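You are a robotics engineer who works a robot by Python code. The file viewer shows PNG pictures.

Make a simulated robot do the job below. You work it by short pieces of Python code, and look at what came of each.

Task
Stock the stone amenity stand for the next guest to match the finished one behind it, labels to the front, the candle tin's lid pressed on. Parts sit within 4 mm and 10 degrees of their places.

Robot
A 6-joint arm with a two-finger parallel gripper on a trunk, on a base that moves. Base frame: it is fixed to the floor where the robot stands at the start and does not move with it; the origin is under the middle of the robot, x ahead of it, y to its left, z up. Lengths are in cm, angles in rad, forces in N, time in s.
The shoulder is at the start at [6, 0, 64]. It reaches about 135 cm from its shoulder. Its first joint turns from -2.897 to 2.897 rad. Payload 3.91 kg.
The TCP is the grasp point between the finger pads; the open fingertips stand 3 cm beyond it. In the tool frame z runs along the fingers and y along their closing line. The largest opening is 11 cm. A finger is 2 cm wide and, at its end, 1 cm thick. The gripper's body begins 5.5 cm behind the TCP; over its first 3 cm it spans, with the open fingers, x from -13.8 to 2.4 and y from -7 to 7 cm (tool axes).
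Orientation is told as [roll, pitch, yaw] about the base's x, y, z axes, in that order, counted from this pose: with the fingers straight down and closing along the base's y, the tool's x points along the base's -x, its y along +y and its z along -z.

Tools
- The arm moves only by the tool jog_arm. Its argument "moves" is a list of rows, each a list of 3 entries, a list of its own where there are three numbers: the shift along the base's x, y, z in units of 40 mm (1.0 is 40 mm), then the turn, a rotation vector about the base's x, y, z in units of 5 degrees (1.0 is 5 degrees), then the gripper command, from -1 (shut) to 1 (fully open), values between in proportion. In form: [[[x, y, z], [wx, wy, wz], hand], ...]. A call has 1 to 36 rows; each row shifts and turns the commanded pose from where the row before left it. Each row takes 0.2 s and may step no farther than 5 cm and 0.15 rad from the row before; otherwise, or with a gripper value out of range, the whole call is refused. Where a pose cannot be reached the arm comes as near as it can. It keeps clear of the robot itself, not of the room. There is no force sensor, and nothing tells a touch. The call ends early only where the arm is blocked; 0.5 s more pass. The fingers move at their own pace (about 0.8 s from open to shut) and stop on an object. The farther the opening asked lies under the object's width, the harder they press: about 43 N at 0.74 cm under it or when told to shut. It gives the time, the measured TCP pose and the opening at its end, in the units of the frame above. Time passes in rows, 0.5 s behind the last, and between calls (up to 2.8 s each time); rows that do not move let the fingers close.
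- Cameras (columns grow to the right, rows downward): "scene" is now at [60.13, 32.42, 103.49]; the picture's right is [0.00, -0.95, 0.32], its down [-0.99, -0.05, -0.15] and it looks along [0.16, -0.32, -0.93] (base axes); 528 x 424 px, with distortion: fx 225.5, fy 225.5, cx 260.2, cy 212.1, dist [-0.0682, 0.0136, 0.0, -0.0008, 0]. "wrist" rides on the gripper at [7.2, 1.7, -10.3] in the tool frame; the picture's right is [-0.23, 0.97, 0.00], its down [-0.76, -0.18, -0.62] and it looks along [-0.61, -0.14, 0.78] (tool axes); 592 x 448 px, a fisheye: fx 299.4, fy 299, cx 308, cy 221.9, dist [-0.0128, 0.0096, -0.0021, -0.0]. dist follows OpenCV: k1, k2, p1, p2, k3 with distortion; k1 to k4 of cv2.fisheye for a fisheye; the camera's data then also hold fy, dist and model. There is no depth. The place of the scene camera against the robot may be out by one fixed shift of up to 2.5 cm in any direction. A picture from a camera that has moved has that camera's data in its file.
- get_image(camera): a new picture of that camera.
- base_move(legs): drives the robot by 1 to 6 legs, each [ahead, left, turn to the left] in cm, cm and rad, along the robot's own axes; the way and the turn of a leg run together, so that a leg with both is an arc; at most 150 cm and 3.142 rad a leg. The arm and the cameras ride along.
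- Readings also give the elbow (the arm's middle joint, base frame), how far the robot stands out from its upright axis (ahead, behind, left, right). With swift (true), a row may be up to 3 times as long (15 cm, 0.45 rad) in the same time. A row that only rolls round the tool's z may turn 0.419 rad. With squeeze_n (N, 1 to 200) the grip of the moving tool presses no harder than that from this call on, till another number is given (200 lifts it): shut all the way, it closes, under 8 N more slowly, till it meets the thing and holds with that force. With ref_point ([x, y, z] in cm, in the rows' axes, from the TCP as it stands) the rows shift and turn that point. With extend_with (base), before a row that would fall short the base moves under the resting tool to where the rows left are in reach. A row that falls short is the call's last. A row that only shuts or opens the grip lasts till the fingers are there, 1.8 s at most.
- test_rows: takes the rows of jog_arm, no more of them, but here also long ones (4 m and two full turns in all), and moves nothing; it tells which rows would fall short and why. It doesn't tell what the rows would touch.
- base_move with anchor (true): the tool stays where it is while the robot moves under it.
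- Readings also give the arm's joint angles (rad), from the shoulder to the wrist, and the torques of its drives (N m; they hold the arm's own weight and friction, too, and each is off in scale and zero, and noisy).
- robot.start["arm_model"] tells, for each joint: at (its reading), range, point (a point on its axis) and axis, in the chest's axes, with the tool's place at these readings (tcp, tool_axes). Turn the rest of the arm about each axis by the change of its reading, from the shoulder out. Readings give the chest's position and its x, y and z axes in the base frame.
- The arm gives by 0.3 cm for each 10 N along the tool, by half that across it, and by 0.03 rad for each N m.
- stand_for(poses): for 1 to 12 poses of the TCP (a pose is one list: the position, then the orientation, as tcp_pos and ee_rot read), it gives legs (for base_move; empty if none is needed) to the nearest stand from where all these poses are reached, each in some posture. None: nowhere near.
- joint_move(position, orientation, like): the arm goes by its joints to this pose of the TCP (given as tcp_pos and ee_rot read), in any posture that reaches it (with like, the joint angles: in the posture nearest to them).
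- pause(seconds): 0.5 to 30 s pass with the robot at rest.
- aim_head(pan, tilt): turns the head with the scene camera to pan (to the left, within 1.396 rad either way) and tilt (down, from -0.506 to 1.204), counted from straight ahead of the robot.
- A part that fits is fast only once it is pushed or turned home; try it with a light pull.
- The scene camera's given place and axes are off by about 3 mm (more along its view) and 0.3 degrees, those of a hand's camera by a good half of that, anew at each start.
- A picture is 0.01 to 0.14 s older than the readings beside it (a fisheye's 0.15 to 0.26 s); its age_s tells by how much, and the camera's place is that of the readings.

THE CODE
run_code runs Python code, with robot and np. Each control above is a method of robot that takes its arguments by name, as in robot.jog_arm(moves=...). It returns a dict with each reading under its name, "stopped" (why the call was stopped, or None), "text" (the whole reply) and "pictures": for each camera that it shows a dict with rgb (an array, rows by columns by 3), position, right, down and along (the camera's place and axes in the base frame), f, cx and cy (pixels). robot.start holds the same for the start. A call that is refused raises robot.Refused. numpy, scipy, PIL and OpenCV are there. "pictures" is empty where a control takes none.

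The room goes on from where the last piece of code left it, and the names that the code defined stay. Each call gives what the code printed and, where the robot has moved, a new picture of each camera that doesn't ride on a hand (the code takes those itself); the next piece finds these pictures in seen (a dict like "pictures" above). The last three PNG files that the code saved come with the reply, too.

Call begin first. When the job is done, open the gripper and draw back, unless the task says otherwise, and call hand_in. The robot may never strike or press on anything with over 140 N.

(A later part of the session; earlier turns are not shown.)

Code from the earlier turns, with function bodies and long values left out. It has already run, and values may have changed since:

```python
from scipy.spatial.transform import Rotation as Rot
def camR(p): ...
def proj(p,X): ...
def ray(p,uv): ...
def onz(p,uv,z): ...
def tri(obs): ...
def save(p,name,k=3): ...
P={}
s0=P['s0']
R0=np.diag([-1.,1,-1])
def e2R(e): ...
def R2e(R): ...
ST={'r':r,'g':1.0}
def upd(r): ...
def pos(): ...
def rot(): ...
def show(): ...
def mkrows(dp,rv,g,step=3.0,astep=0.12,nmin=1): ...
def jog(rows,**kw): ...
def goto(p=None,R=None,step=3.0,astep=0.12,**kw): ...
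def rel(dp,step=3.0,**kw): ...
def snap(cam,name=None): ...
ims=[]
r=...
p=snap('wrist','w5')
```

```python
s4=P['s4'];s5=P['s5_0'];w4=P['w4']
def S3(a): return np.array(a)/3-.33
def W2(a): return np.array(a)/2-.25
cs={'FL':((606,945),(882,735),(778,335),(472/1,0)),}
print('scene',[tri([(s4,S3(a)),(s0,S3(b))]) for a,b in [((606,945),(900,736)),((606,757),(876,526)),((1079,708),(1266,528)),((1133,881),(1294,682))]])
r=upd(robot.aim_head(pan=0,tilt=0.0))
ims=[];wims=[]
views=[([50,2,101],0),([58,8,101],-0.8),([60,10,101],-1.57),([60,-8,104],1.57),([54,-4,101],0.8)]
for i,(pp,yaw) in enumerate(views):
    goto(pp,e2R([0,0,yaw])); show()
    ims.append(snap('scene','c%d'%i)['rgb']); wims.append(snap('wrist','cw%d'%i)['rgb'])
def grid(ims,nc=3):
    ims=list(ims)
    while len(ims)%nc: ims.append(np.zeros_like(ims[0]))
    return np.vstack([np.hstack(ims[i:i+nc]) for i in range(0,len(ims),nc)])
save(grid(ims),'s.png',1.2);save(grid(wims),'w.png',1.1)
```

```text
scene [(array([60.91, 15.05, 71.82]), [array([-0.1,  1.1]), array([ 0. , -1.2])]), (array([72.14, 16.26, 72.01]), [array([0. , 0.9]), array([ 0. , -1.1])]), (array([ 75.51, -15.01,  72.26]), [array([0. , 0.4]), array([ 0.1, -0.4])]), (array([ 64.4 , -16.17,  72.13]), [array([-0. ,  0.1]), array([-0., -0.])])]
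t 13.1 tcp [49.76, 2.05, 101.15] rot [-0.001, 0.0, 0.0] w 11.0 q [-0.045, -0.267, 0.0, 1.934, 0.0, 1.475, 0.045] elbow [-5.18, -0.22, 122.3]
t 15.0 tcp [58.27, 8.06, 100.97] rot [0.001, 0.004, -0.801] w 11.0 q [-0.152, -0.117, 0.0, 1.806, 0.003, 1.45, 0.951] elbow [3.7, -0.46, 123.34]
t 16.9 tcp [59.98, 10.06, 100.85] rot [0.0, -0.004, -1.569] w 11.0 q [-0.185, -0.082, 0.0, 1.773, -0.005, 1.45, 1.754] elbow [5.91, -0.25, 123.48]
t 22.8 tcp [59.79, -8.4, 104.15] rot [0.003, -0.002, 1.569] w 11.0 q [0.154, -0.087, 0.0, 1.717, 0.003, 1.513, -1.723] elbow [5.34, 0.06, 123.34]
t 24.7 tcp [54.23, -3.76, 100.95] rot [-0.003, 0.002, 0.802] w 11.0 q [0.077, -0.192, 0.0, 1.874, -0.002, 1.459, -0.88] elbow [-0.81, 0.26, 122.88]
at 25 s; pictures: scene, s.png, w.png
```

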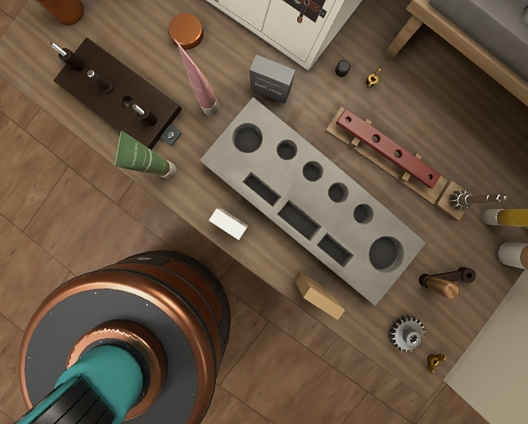

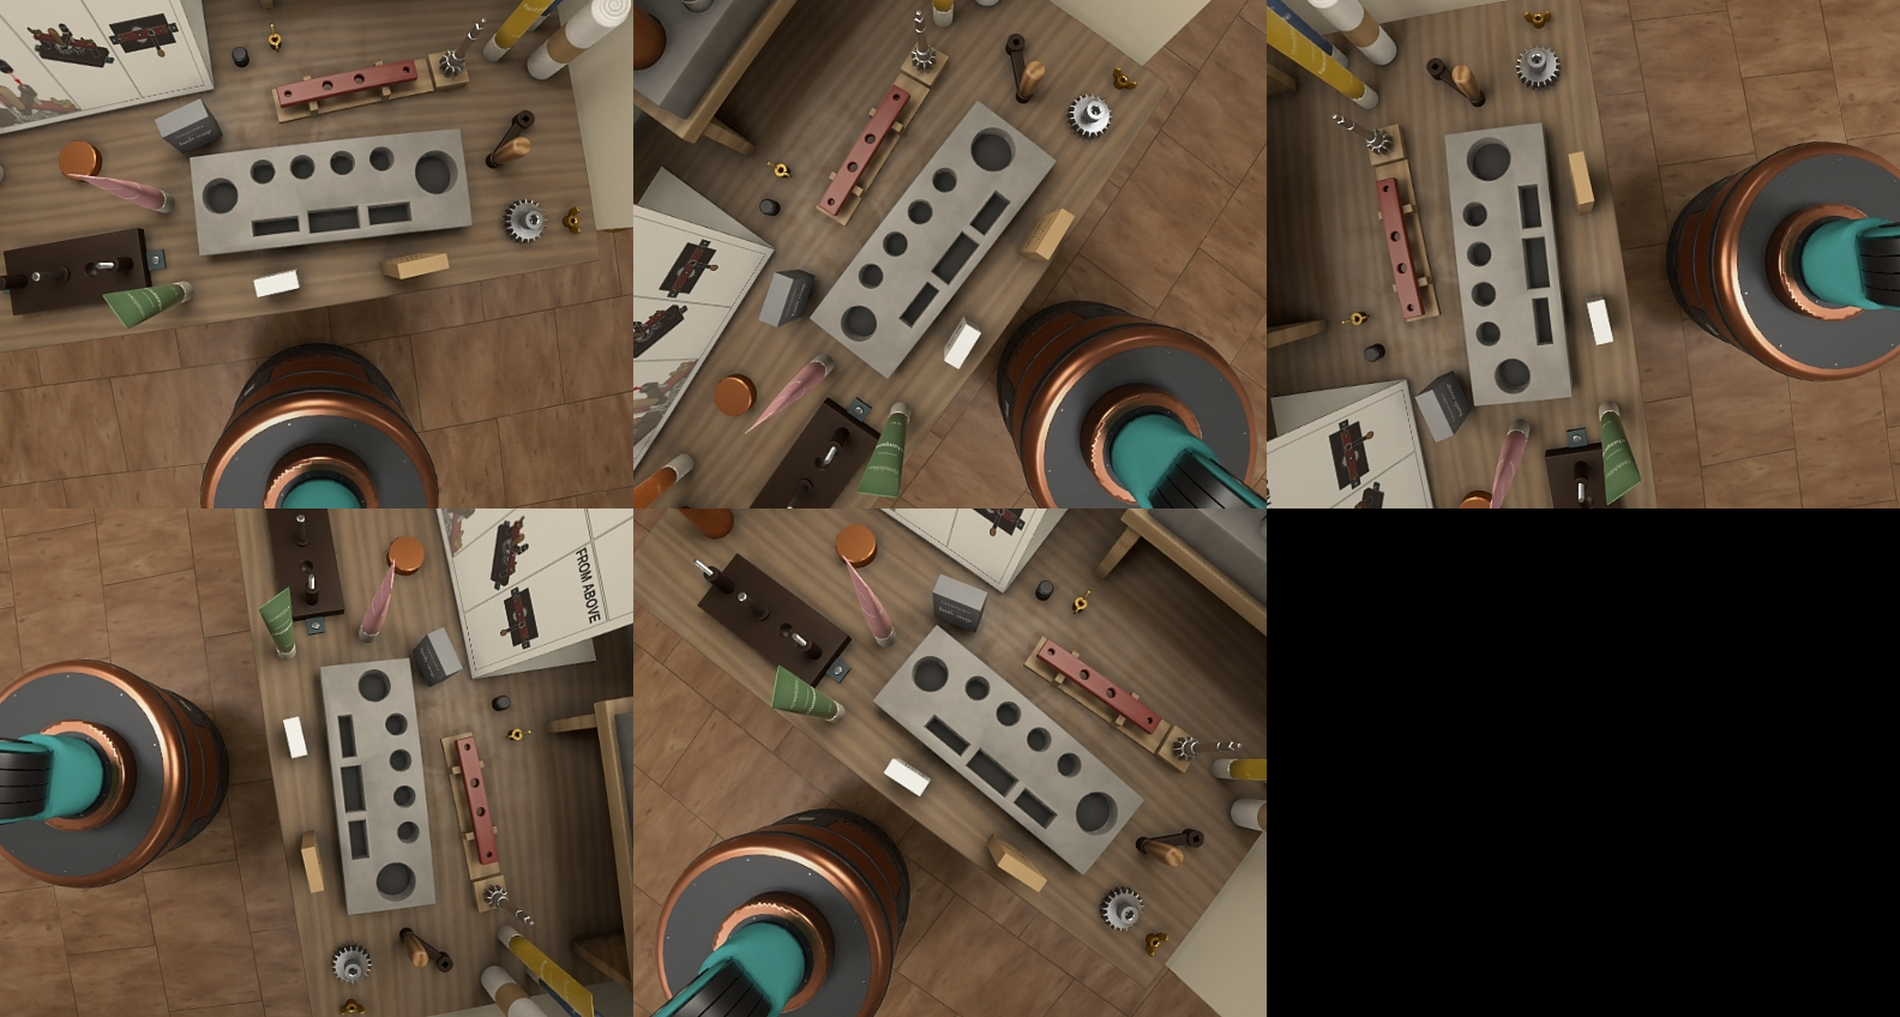

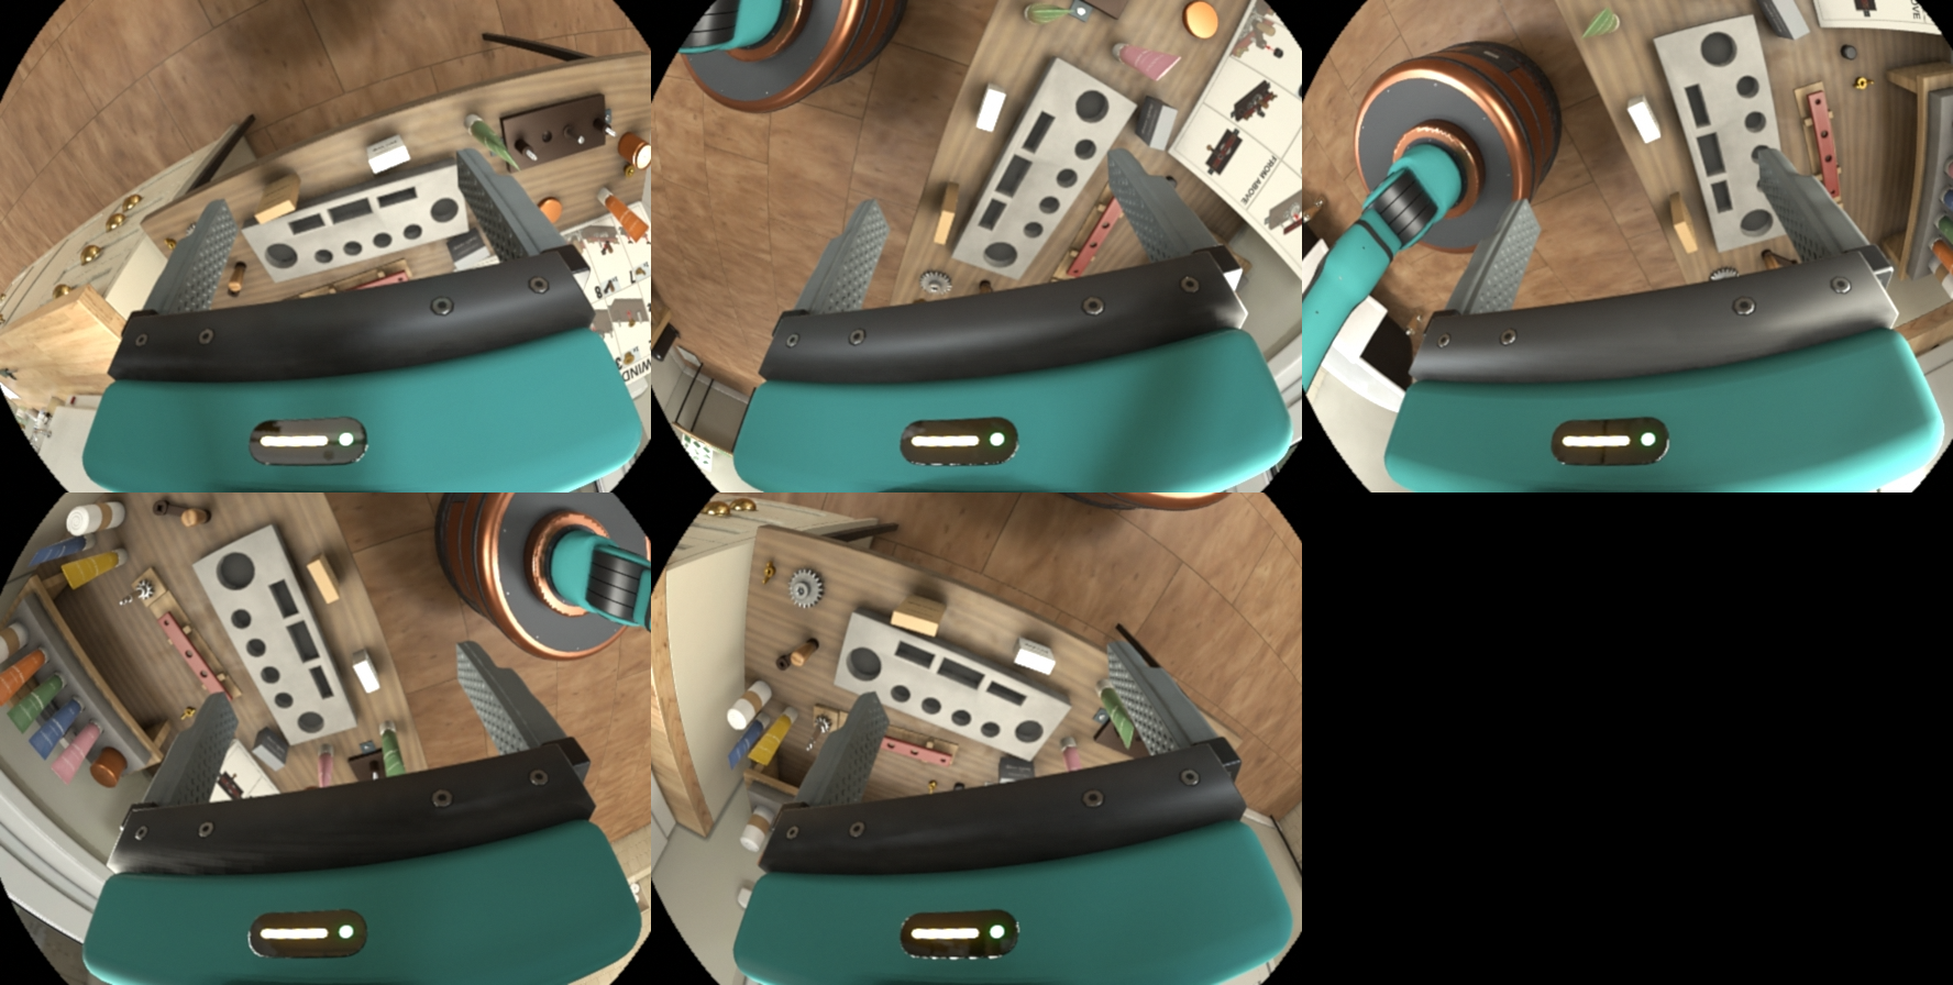

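```python
from scipy.optimize import least_squares
names=['T','h1','h2','h3','h4','C']
raw={'c0':([(220,195),(262.5,171),(302,166.5),(342,162),(381.5,158.5),(436,171.5)],1.2,0,0),
'c1':([(858.5,323),(870.5,275.5),(895,243.5),(920,211.5),(944.5,180),(992.5,149)],1.2,1,0),
'c2':([(1513,375),(1487.5,333),(1483.5,293.5),(1479,254),(1475,214),(1488.5,159.5)],1.2,2,0),
'c3':([(374,685.5),(396,723.5),(400,760),(404,796),(408,832),(395.5,881.5)],1.2,0,1),
'c4':([(930,673.5),(977.5,687.5),(1008,713),(1038.5,738.5),(1069,763.5),(1096.5,811.5)],1.2,1,1),
'cw0':([(445,209),(413,232),(382.5,240),(353,248),(324,256),(281,255)],1.1,0,0),
'cw1':([(1091.5,105),(1085,148),(1067,177),(1049,205),(1031.5,231),(998.5,254.5)],1.1,1,0),
'cw2':([(1718,48.5),(1747.5,86),(1754.5,121),None,None,(1756,222)],1.1,2,0),
'cw3':([(311,721.5),(284.5,700),(271,674),(257,647),(242.5,619),(235.5,571)],1.1,0,1),
'cw4':([(1029,731.5),(991,729.5),(961,717.5),(931,705.5),(901.5,693),(863.5,663)],1.1,1,1),
's4':([(656,827),(737,783),(808,776),(879,768),(949,761),(1048,782)],3,0,0),
's2':(None,0,0,0)}
OBS=[]
for k,(pts,sc,i,j) in raw.items():
    if pts is None: continue
    h,w=P[k]['rgb'].shape[:2]
    for n,q in enumerate(pts):
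        if q is not None: OBS.append((k,n,(np.array(q)+.5)/sc-.5-np.array([i*w,j*h])))
def corr(p,c):
    # c: scene tool shift(3), world shift(3), rot(3), wrist tool shift(3), rot(3)
    q=dict(p); Rc=camR(p)
    if p['model']=='fisheye':
        q['position']=p['position']+p['R']@c[9:12]; Rc=Rc@Rot.from_rotvec(c[12:15]).as_matrix()
    else:
        q['position']=p['position']+p['R']@c[0:3]+c[3:6]; Rc=Rc@Rot.from_rotvec(c[6:9]).as_matrix()
    q['right'],q['down'],q['along']=Rc.T
    return q
X0=np.array([onz(P['cw0'],o[2],75)[0] for o in OBS if o[0]=='cw0'])
def res(x):
    c=x[:15];X=x[15:].reshape(-1,3)
    e=[proj(corr(P[k],c),X[n])[0]-uv for k,n,uv in OBS]
    pr=c/np.array([2]*6+[.006]*3+[.18]*3+[.003]*3)*0.6
    return np.concatenate(e+[pr])
so=least_squares(res,np.r_[np.zeros(15),X0.ravel()])
np.set_printoptions(precision=3)
print(so.x[:15].reshape(-1,3));print(so.x[15:].reshape(-1,3))
e=so.fun[:-15].reshape(-1,2)
for k in raw:
    m=[o[0]==k for o in OBS]
    if any(m): print(k,e[m].mean(0),e[m].std(0))
```

```text
[[-0.526  0.151 -0.809]
 [ 1.482  0.108  1.043]
 [-0.013  0.003  0.002]
 [-0.155 -0.007  0.016]
 [ 0.001 -0.001 -0.003]]
[[ 69.232  12.926  73.289]
 [ 71.996   7.985  73.428]
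 [ 72.514   3.403  73.339]
 [ 72.965  -1.178  73.533]
 [ 73.367  -5.695  73.762]
 [ 72.033 -12.169  73.334]]
c0 [-0.356 -0.26 ] [0.193 0.191]
c1 [-0.08  -0.363] [0.21  0.171]
c2 [-0.048 -0.01 ] [0.344 0.311]
c3 [ 0.133 -0.482] [0.215 0.397]
c4 [0.263 0.407] [0.378 0.451]
cw0 [-0.027 -0.656] [0.144 0.347]
cw1 [-0.18  -0.195] [0.626 0.471]
cw2 [0.727 0.519] [0.165 0.509]
cw3 [-0.175  0.631] [0.425 0.451]
cw4 [-0.114 -0.126] [0.431 0.375]
s4 [0.133 0.881] [0.257 0.203]
at 25 s; pictures: none, as the robot has not moved
```

```python
CAL=so.x[:15].copy()
def C(k): return corr(P[k] if isinstance(k,str) else k,CAL)
r=upd(robot.aim_head(pan=0,tilt=-0.5))
goto([52,-12,104],e2R([0,-0.25,0]));show()
a=snap('scene','m0');save(a,'a.png')
goto([52,8,100],e2R([0,-0.25,0]));show()
a=snap('scene','m1');save(a,'b.png')
```

```text
t 28.0 tcp [51.83, -12.02, 103.78] rot [0.007, -0.251, -0.005] w 11.0 q [0.291, -0.291, 0.0, 1.913, 0.08, 1.279, -0.302] elbow [-6.03, 3.64, 122.2]
t 29.9 tcp [52.3, 7.79, 100.12] rot [-0.011, -0.246, 0.007] w 11.0 q [-0.192, -0.3, 0.0, 1.99, -0.059, 1.211, 0.199] elbow [-6.73, -2.34, 121.83]
at 30 s; pictures: scene, a.png, b.png
```

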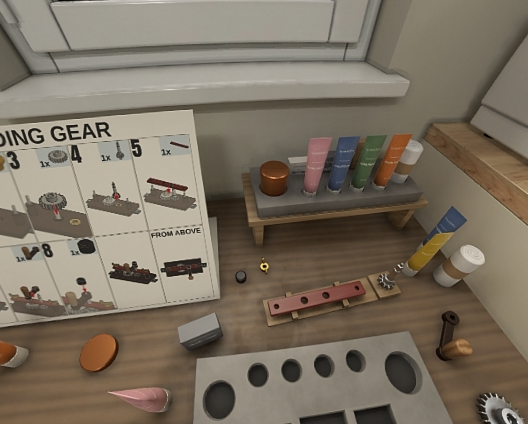

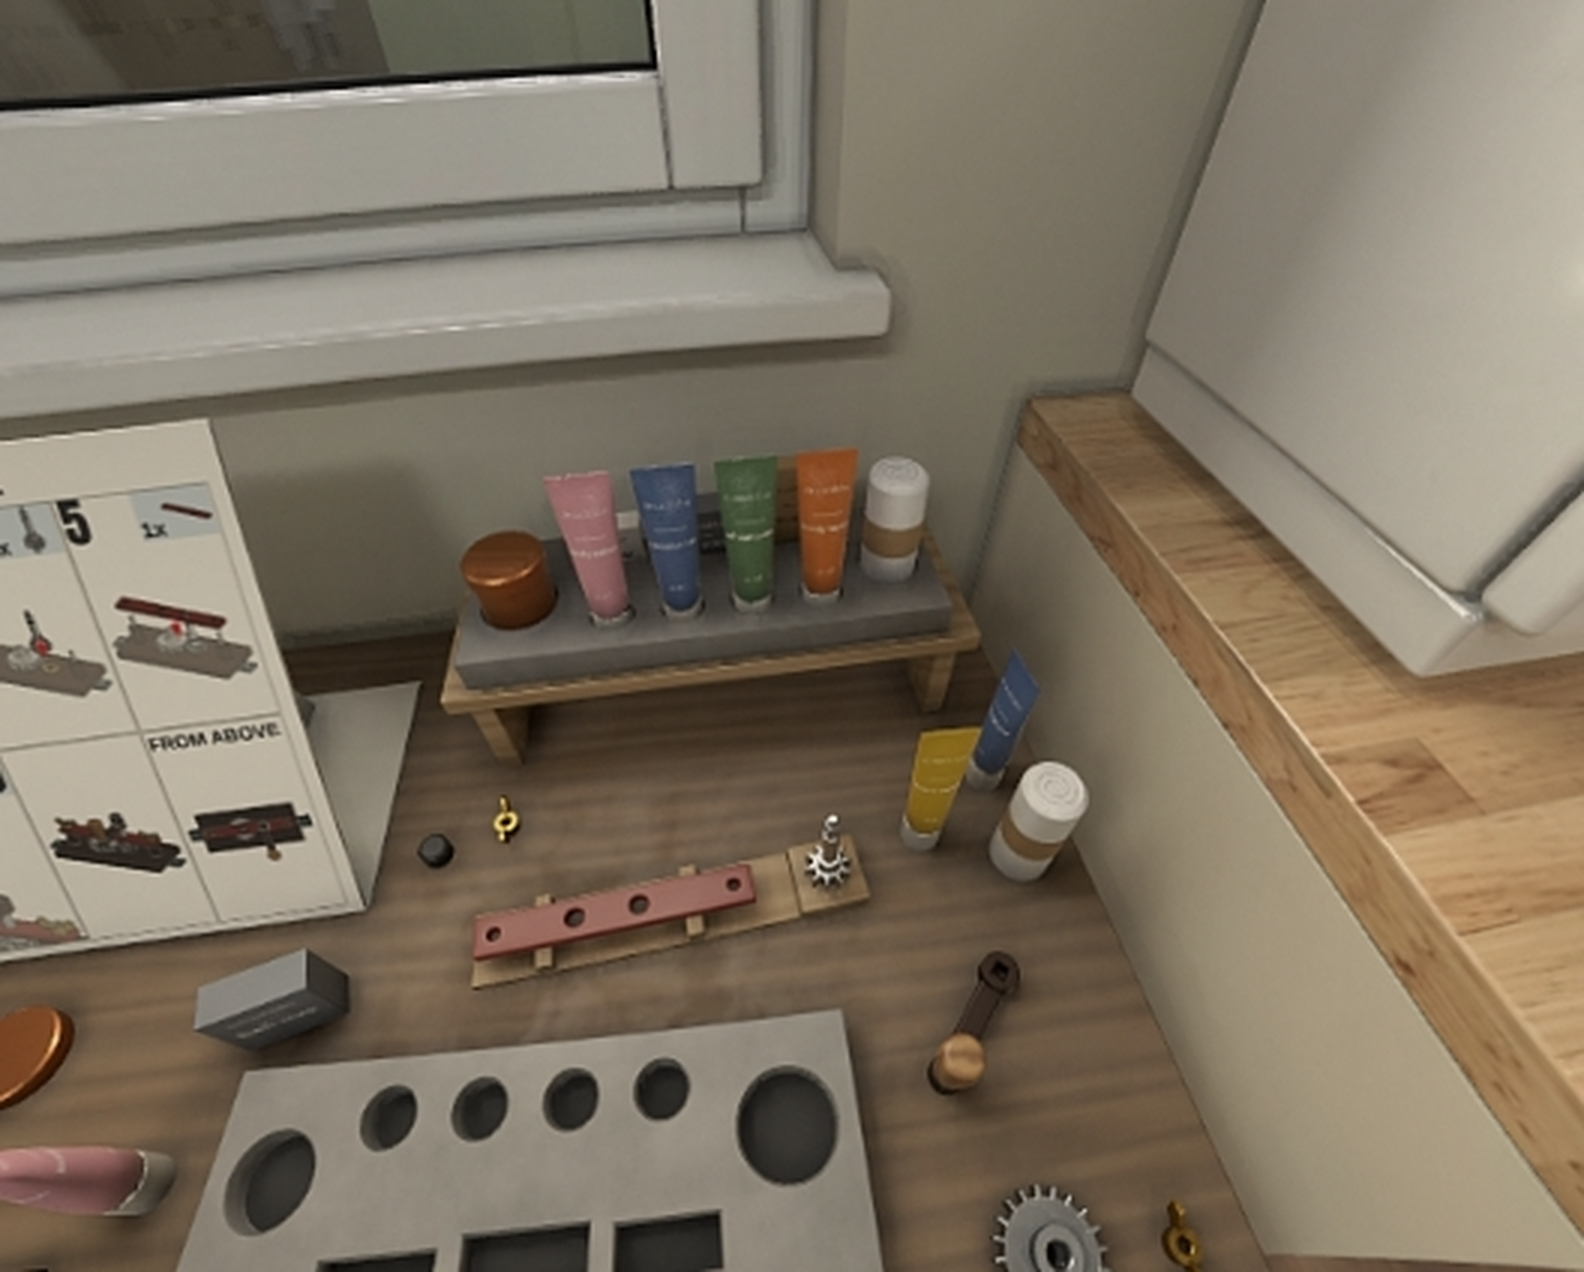

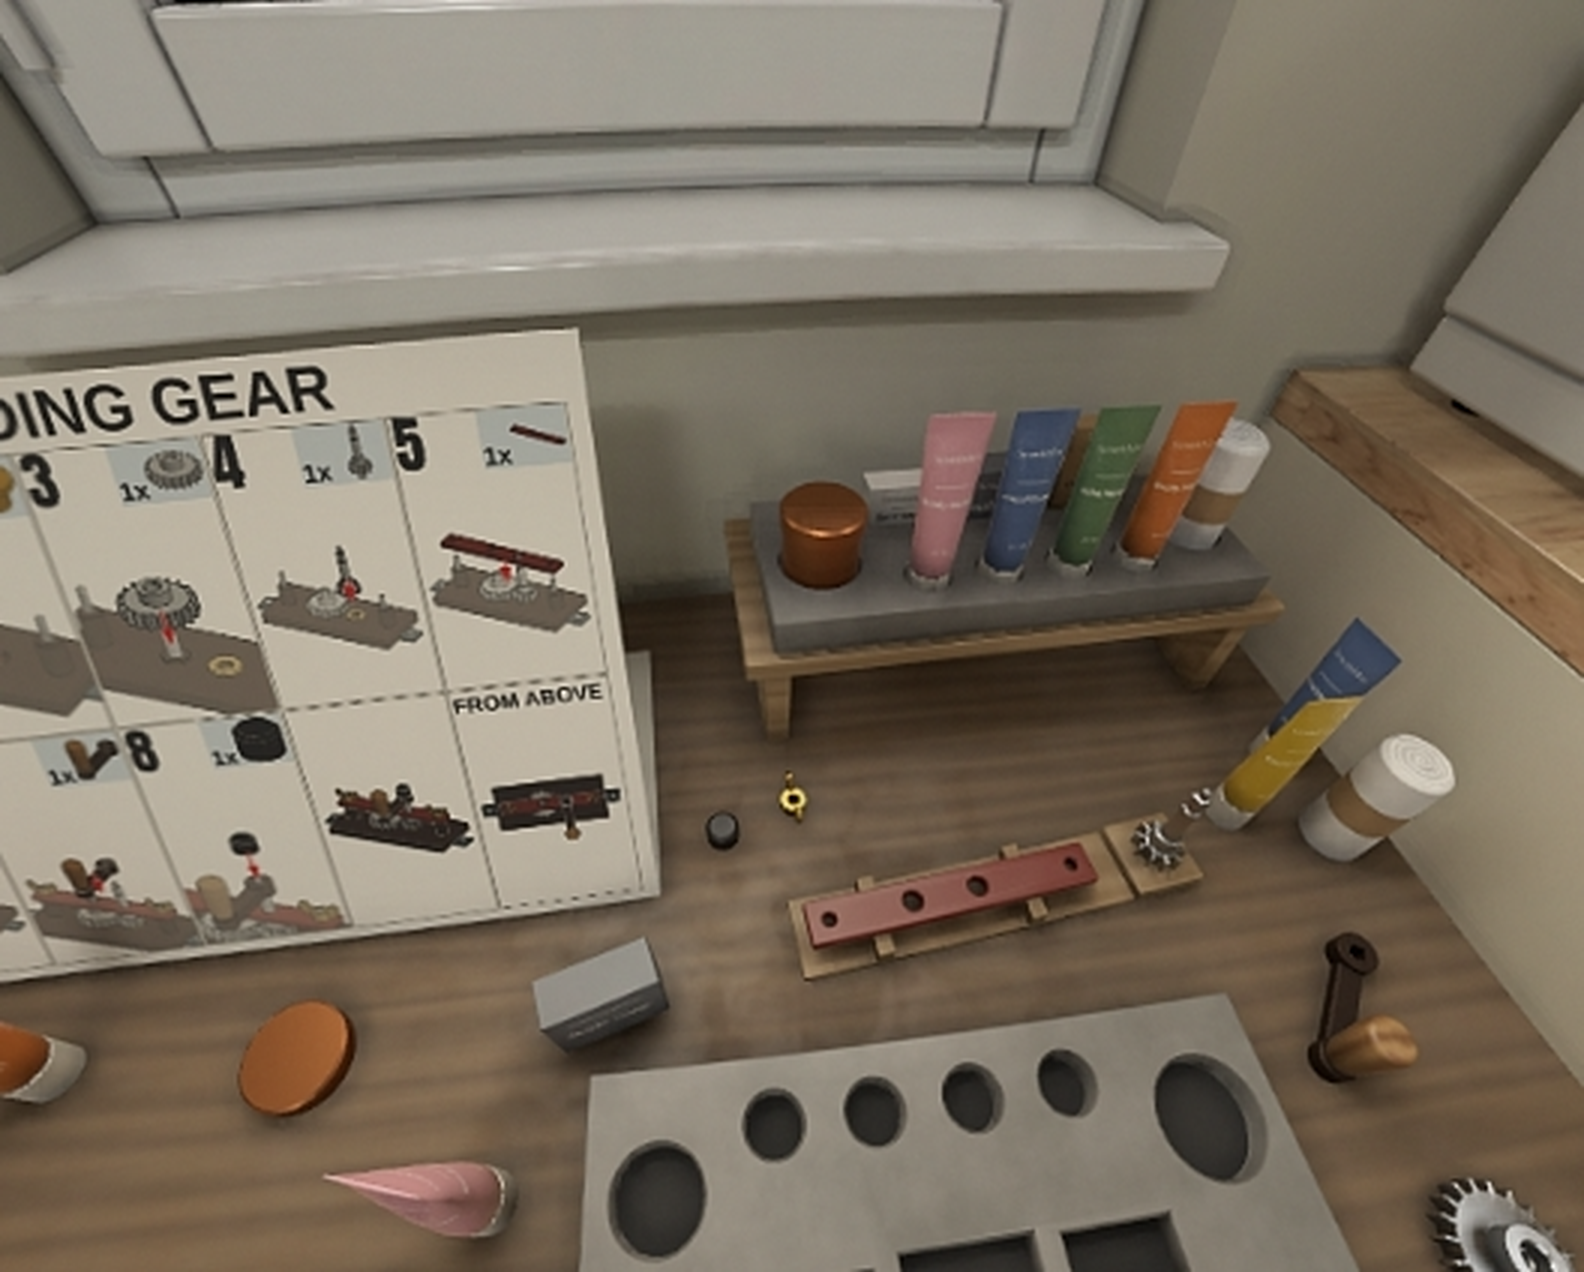

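```python
np.set_printoptions(precision=2)
def T3(*a):
    return tri([(C(k),S3(u)) for k,u in a])
L={'poster top R':(('m0',(208,419)),('m1',(577,328)),('s4',(554,164))),
'poster bot R':(('m0',(363,910)),('m1',(659,896)),('s4',(652,643))),
'sill corner':(('m0',(888,333)),('m1',(1214,288)),('s4',(1140,100))),
'counter back':(('m0',(1031,399)),('m1',(1296,371)),('s4',(1236,182))),
'model FL top':(('m0',(457,665)),('m1',(772,627)),('s4',(735,421))),
'model FR top':(('m0',(953,602)),('m1',(1268,571)),('s4',(1166,376))),
'm pink TL':(('m0',(544,478)),('m1',(929,414)),('s4',(858,234))),
'm pink TR':(('m0',(609,472)),('m1',(996,412)),('s4',(914,231))),
'm orange TR':(('m0',(857,449)),('m1',(1238,402)),('s4',(1133,218))),
'm towel':(('m0',(897,471)),('m1',(1238,436)),('s4',(1146,250))),
'm lid':(('m0',(505,556)),('m1',(824,505)),('s4',(778,320))),
'blue T1':(('m0',(1016,650)),('m1',(1357,619)),('s4',(1229,419))),
'blue T2':(('m0',(1039,690)),('m1',(1400,660)),('s4',(1255,454))),
'yellow TL':(('m0',(921,732)),('m1',(1311,702)),('s4',(1165,483))),
'yellow TR':(('m0',(981,727)),('m1',(1361,696)),('s4',(1212,480))),
'towel top':(('m0',(1054,790)),('m1',(1416,766)),('s4',(1256,539))),
'lid':(('m1',(296,1057)),('s4',(392,753)),('s0',(582,491))),
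'grey a':(('m0',(303,950)),('m1',(645,938)),('s4',(640,664))),
'grey b':(('m0',(197,988)),('m1',(533,984)),('s4',(560,695))),
'grey c':(('m0',(195,1030)),('m1',(541,1027)),('s4',(569,725))),
'grey d':(('m0',(307,988)),('m1',(660,980)),('s4',(651,692))),
'grey bot':(('m0',(348,1010)),('m1',(668,1008)),('s4',(662,718))),
'shaft top':(('m0',(832,822)),('m1',(1206,795)),('s4',(1077,558))),
'crank top':(('m0',(961,1058)),('m1',(1388,1040)),('s4',(1187,732))),
'orange T1':(('s4',(97,682)),('s0',(216,316))),
'orange T2':(('s4',(46,723)),('s0',(126,391))),
'pink T1':(('s4',(436,785)),('s0',(858,548))),
'green T1':(('s4',(454,1008)),('s0',(937,820))),
'green T2':(('s4',(490,1080)),('s0',(984,888))),
'candle':(('s4',(45,899)),('s0',(106,685))),
}
for k,v in L.items():
    X,e=T3(*v);print(k,X,np.abs(e).max())
```

```text
poster top R [98.59 17.13 97.16] 1.6
poster bot R [83.38 14.75 71.52] 0.8
sill corner [112.15 -19.01  94.87] 1.0
counter back [117.48 -31.91  87.26] 1.1
model FL top [95.08  8.38 81.81] 0.5
model FR top [100.06 -23.39  82.04] 0.6
m pink TL [98.8   0.75 93.02] 1.0
m pink TR [99.33 -2.65 92.93] 1.0
m orange TR [101.19 -16.22  93.01] 0.9
m towel [103.67 -19.22  89.63] 1.7
m lid [100.44   5.43  86.11] 1.3
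blue T1 [ 95.3  -26.37  82.58] 0.8
blue T2 [ 91.97 -26.93  82.76] 1.1
yellow TL [ 88.83 -19.47  83.18] 1.2
yellow TR [ 89.43 -22.97  82.83] 0.8
towel top [ 87.42 -27.68  79.13] 1.1
Traceback (most recent call last):
  File "code9", line 37, in <module>
    X,e=T3(*v);print(k,X,np.abs(e).max())
        ~~^^^^
  File "code9", line 4, in T3
    return tri([(C(k),S3(u)) for k,u in a])
                 ~^^^
  File "code8", line 3, in C
    def C(k): return corr(P[k] if isinstance(k,str) else k,CAL)
                     ~~~~^^^^^^^^^^^^^^^^^^^^^^^^^^^^^^^^^^^^^^
  File "code7", line 28, in corr
    q['position']=p['position']+p['R']@c[0:3]+c[3:6]; Rc=Rc@Rot.from_rotvec(c[6:9]).as_matrix()
                                ~^^^^^
KeyError: 'R'
at 30 s; pictures: none, as the robot has not moved
```

```python
for k in ['s0','w0','s1']:
    P[k]['tcp']=np.array(robot.start['tcp_pos']);P[k]['R']=e2R(robot.start['ee_rot'])
for k,v in list(L.items())[16:]:
    X,e=T3(*v);print(k,X,np.abs(e).max())
# counter edge
for uv in [(1031,399),(1584,1133),(1300,770)]:
    print(onz(C('m0'),S3(uv),87.3))
print('cabinet side at table',onz(C('m0'),S3((1270,1254)),71.2),onz(C('m0'),S3((975,630)),71.2))
print('fridge corner',onz(C('m0'),S3((1421,676)),87.3),onz(C('m0'),S3((1133,392)),87.3))
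print('table edge',onz(C('s4'),S3((1420,945)),71.2),onz(C('s4'),S3((410,1141)),71.2))
```

```text
lid [74.39 31.69 72.22] 1.2
grey a [79.5  14.42 76.09] 0.7
grey b [77.29 19.36 76.16] 1.1
grey c [75.44 18.67 75.76] 1.0
grey d [77.65 13.56 75.75] 0.7
grey bot [77.59 13.63 71.13] 0.9
shaft top [ 85.9  -14.69  78.8 ] 0.6
crank top [ 74.55 -20.64  75.87] 0.3
orange T1 [74.7  43.06 83.16] 1.1
orange T2 [72.24 45.17 82.87] 2.6
pink T1 [69.17 22.13 83.41] 0.6
green T1 [59.32 19.2  83.51] 1.2
green T2 [56.7  17.21 83.42] 0.8
candle [63.98 47.98 76.14] 1.1
[[117.8  -31.96  87.3 ]]
[[ 69.72 -38.66  87.3 ]]
[[ 83.8  -35.96  87.3 ]]
cabinet side at table [[ 66.37 -35.4   71.2 ]] [[107.64 -28.63  71.2 ]]
fridge corner [[ 89.25 -45.77  87.3 ]] [[119.18 -40.88  87.3 ]]
table edge [[ 61.72 -35.44  71.2 ]] [[52.34 25.72 71.2 ]]
at 30 s; pictures: none, as the robot has not moved
```

```python
goto([68,-5,96],e2R([0,-0.4,0.12]));show()
goto([75,-4.5,88.5],e2R([0,-0.5,0.14]));show()
a=snap('scene','m2');print(C(a)['position']);save(a,'a.png')
goto([75,-4.5,97],e2R([0,-0.2,0.14]));show()
r=upd(robot.aim_head(pan=0,tilt=-0.25))
goto([87,-5,100],e2R([0,0,0.14]));show()
a=snap('scene','m3');print(C(a)['position']);save(a,'b.png')
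```

```text
t 31.9 tcp [67.71, -4.67, 96.26] rot [0.008, -0.403, 0.112] w 11.0 q [0.108, -0.089, 0.0, 1.895, 0.119, 0.944, -0.274] elbow [5.21, 0.03, 123.51]
t 33.1 tcp [74.81, -4.59, 88.35] rot [-0.001, -0.492, 0.145] w 11.0 q [0.101, 0.038, 0.0, 1.92, 0.178, 0.707, -0.354] elbow [12.96, -0.56, 122.98]
[ 88.72  -2.51 101.59]
t 34.3 tcp [75.25, -4.32, 96.97] rot [0.001, -0.204, 0.14] w 11.0 q [0.077, 0.096, 0.0, 1.655, 0.047, 1.189, -0.23] elbow [15.93, -0.8, 122.7]
t 37.0 tcp [86.85, -5.12, 99.92] rot [0.0, -0.003, 0.14] w 11.0 q [0.065, 0.368, 0.0, 1.229, 0.0, 1.536, -0.202] elbow [31.53, -1.3, 117.76]
[102.49  -2.98 104.26]
at 37 s; pictures: scene, a.png, b.png
```

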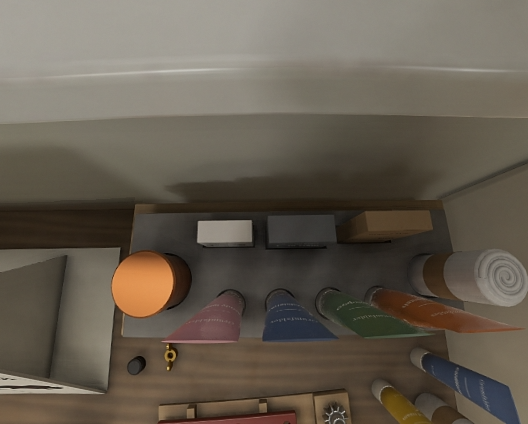

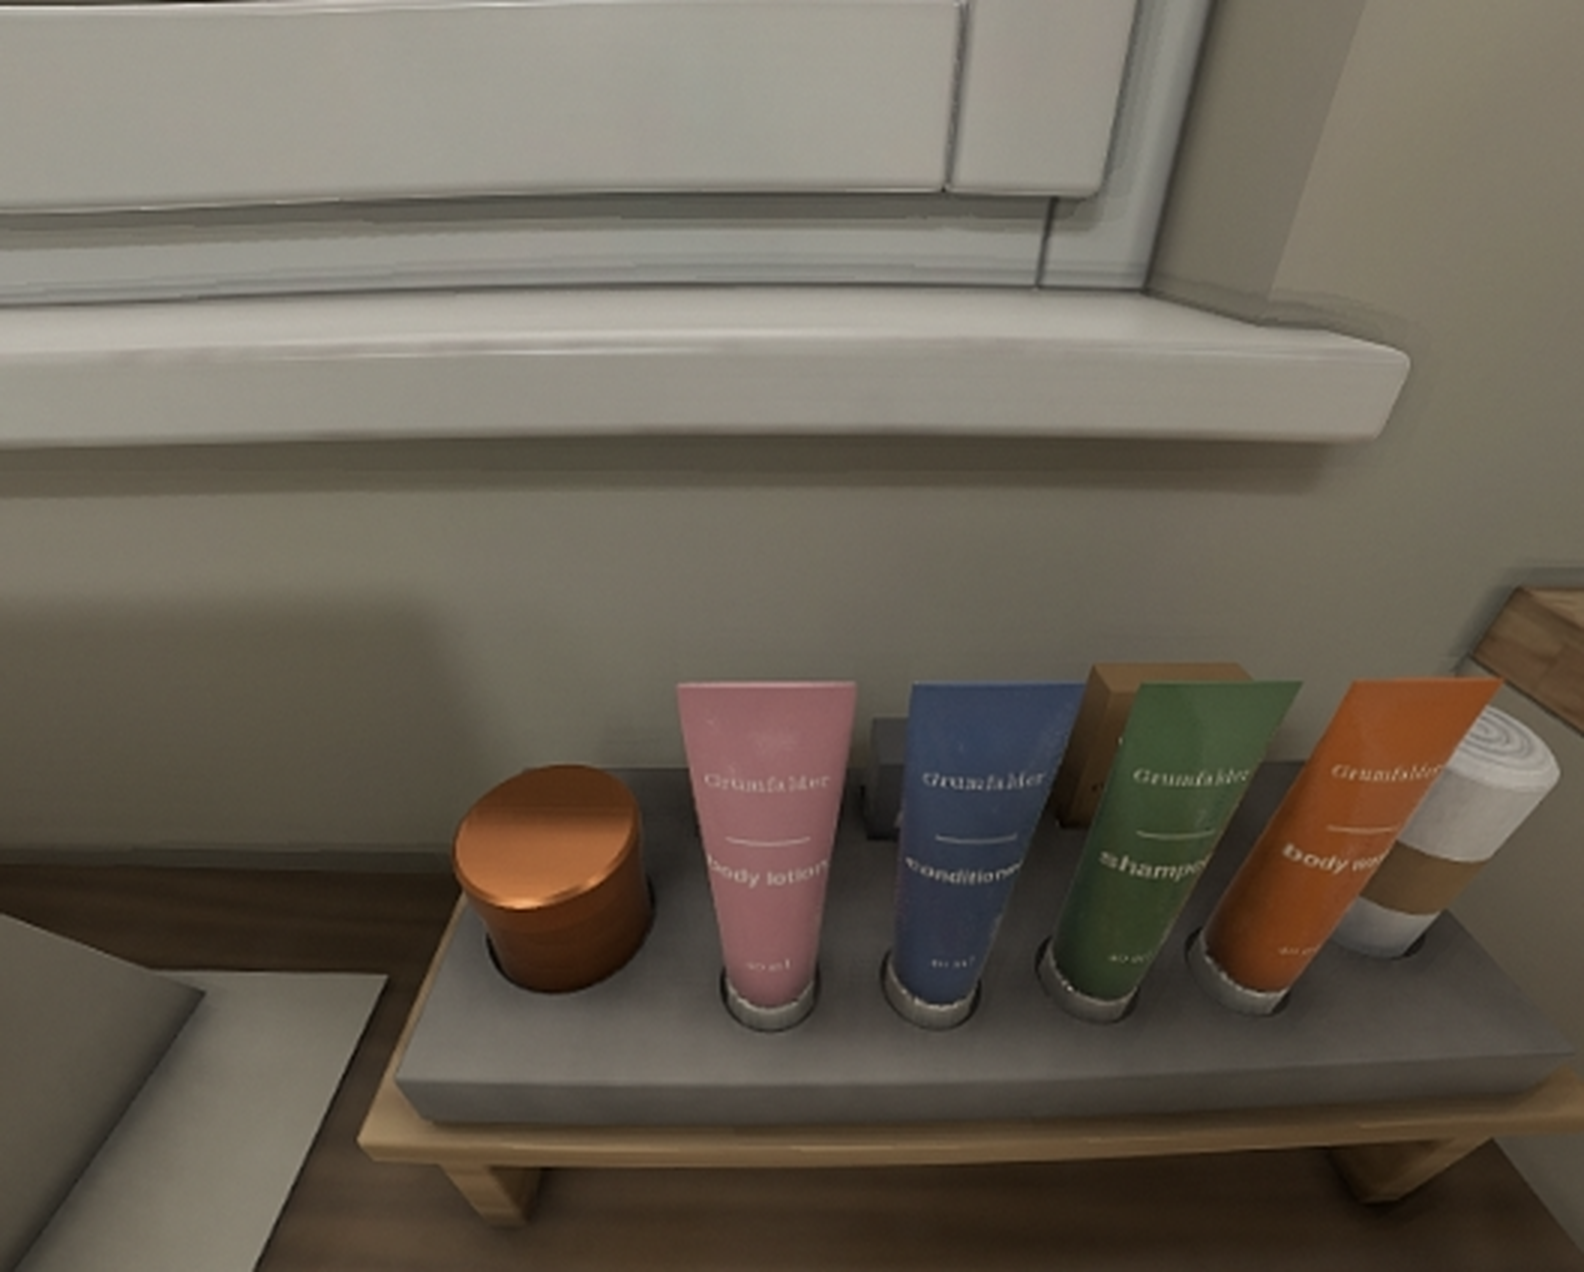

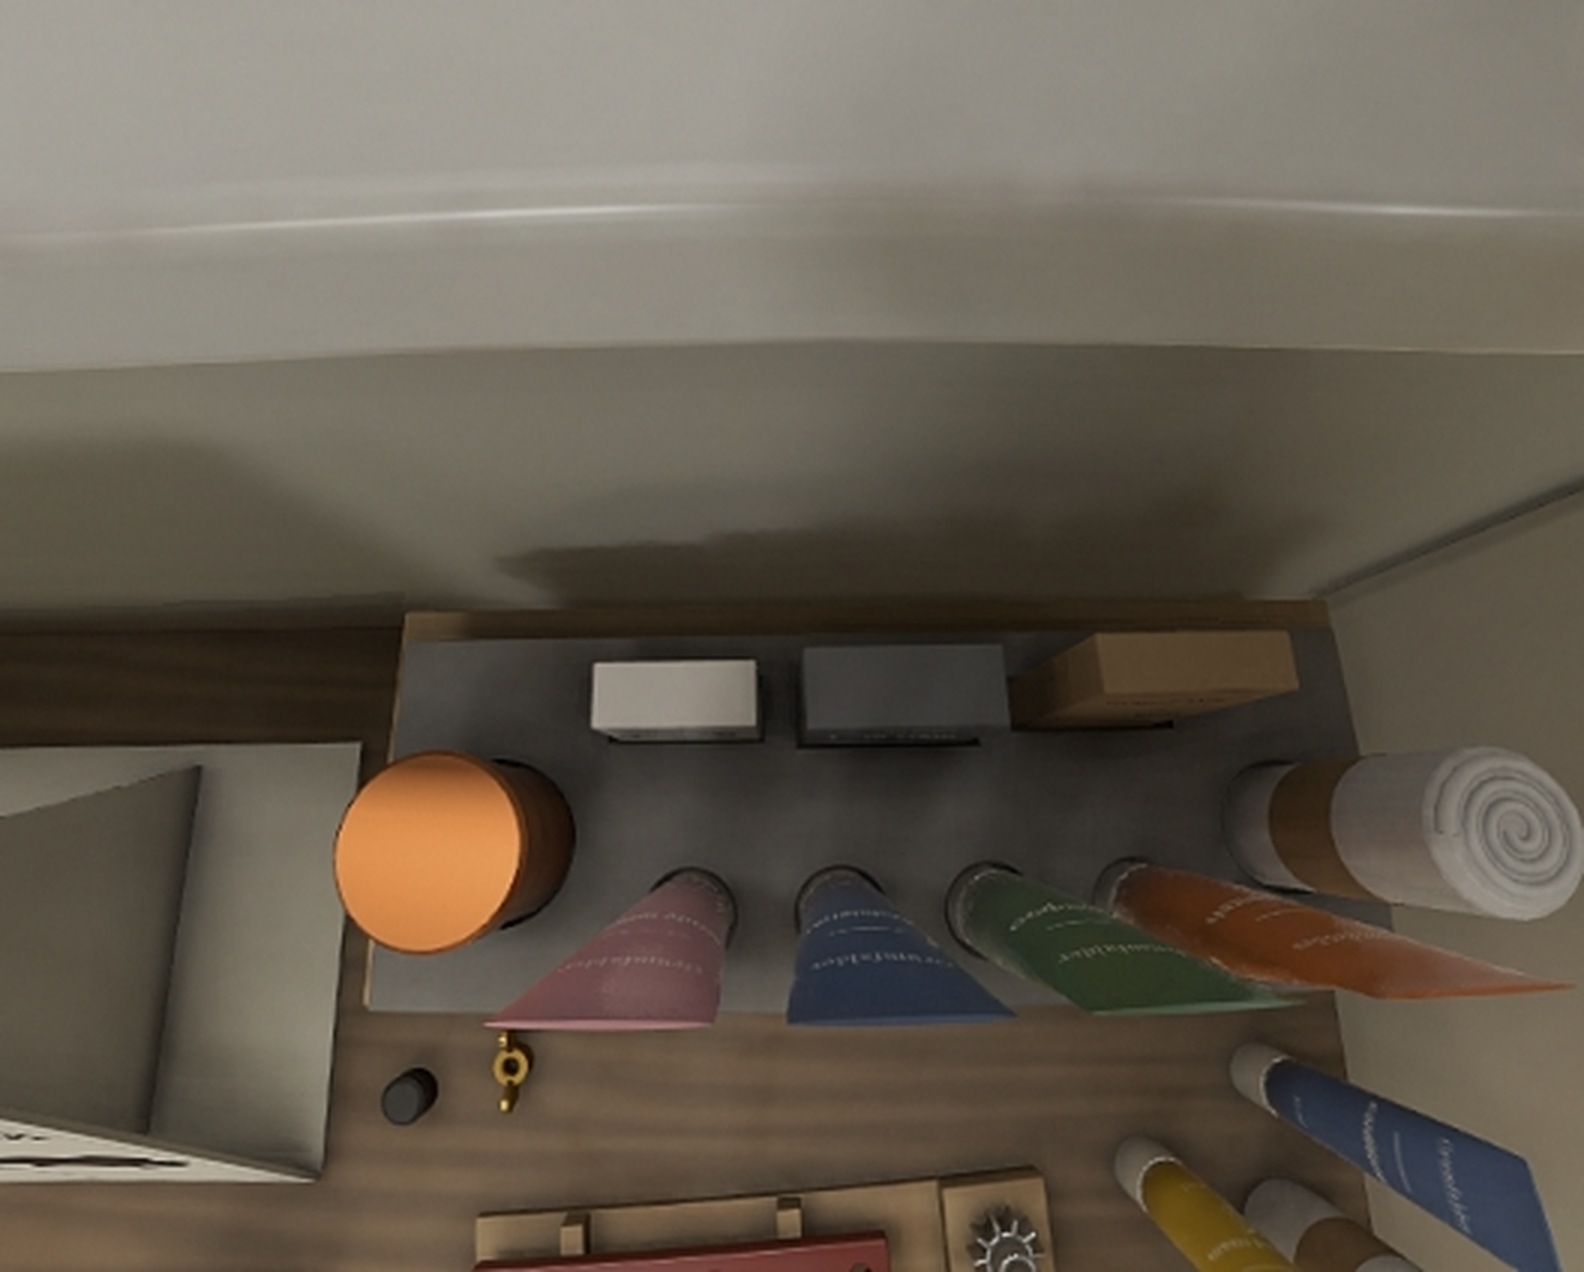

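```python
goto([66,0,100],e2R([0,0,0.1]))
r=upd(robot.aim_head(pan=0,tilt=0.3))
goto([68,3,98],e2R([0,0,-1.47]));show()
goto([68,1,88],e2R([0,0,-1.47]));show()
a=snap('scene','d0');save(a,'a.png'); b=snap('wrist','dw0');save(b,'b.png',2.5)
```

```text
t 43.7 tcp [67.77, 2.91, 98.01] rot [-0.001, -0.001, -1.471] w 11.0 q [-0.047, 0.035, 0.0, 1.698, -0.002, 1.405, 1.518] elbow [12.8, 0.4, 123.36]
t 45.1 tcp [68.13, 0.77, 88.1] rot [0.0, -0.002, -1.467] w 11.0 q [-0.014, 0.068, 0.0, 1.845, -0.002, 1.225, 1.484] elbow [14.74, 0.34, 122.85]
at 45 s; pictures: scene, a.png, b.png
```

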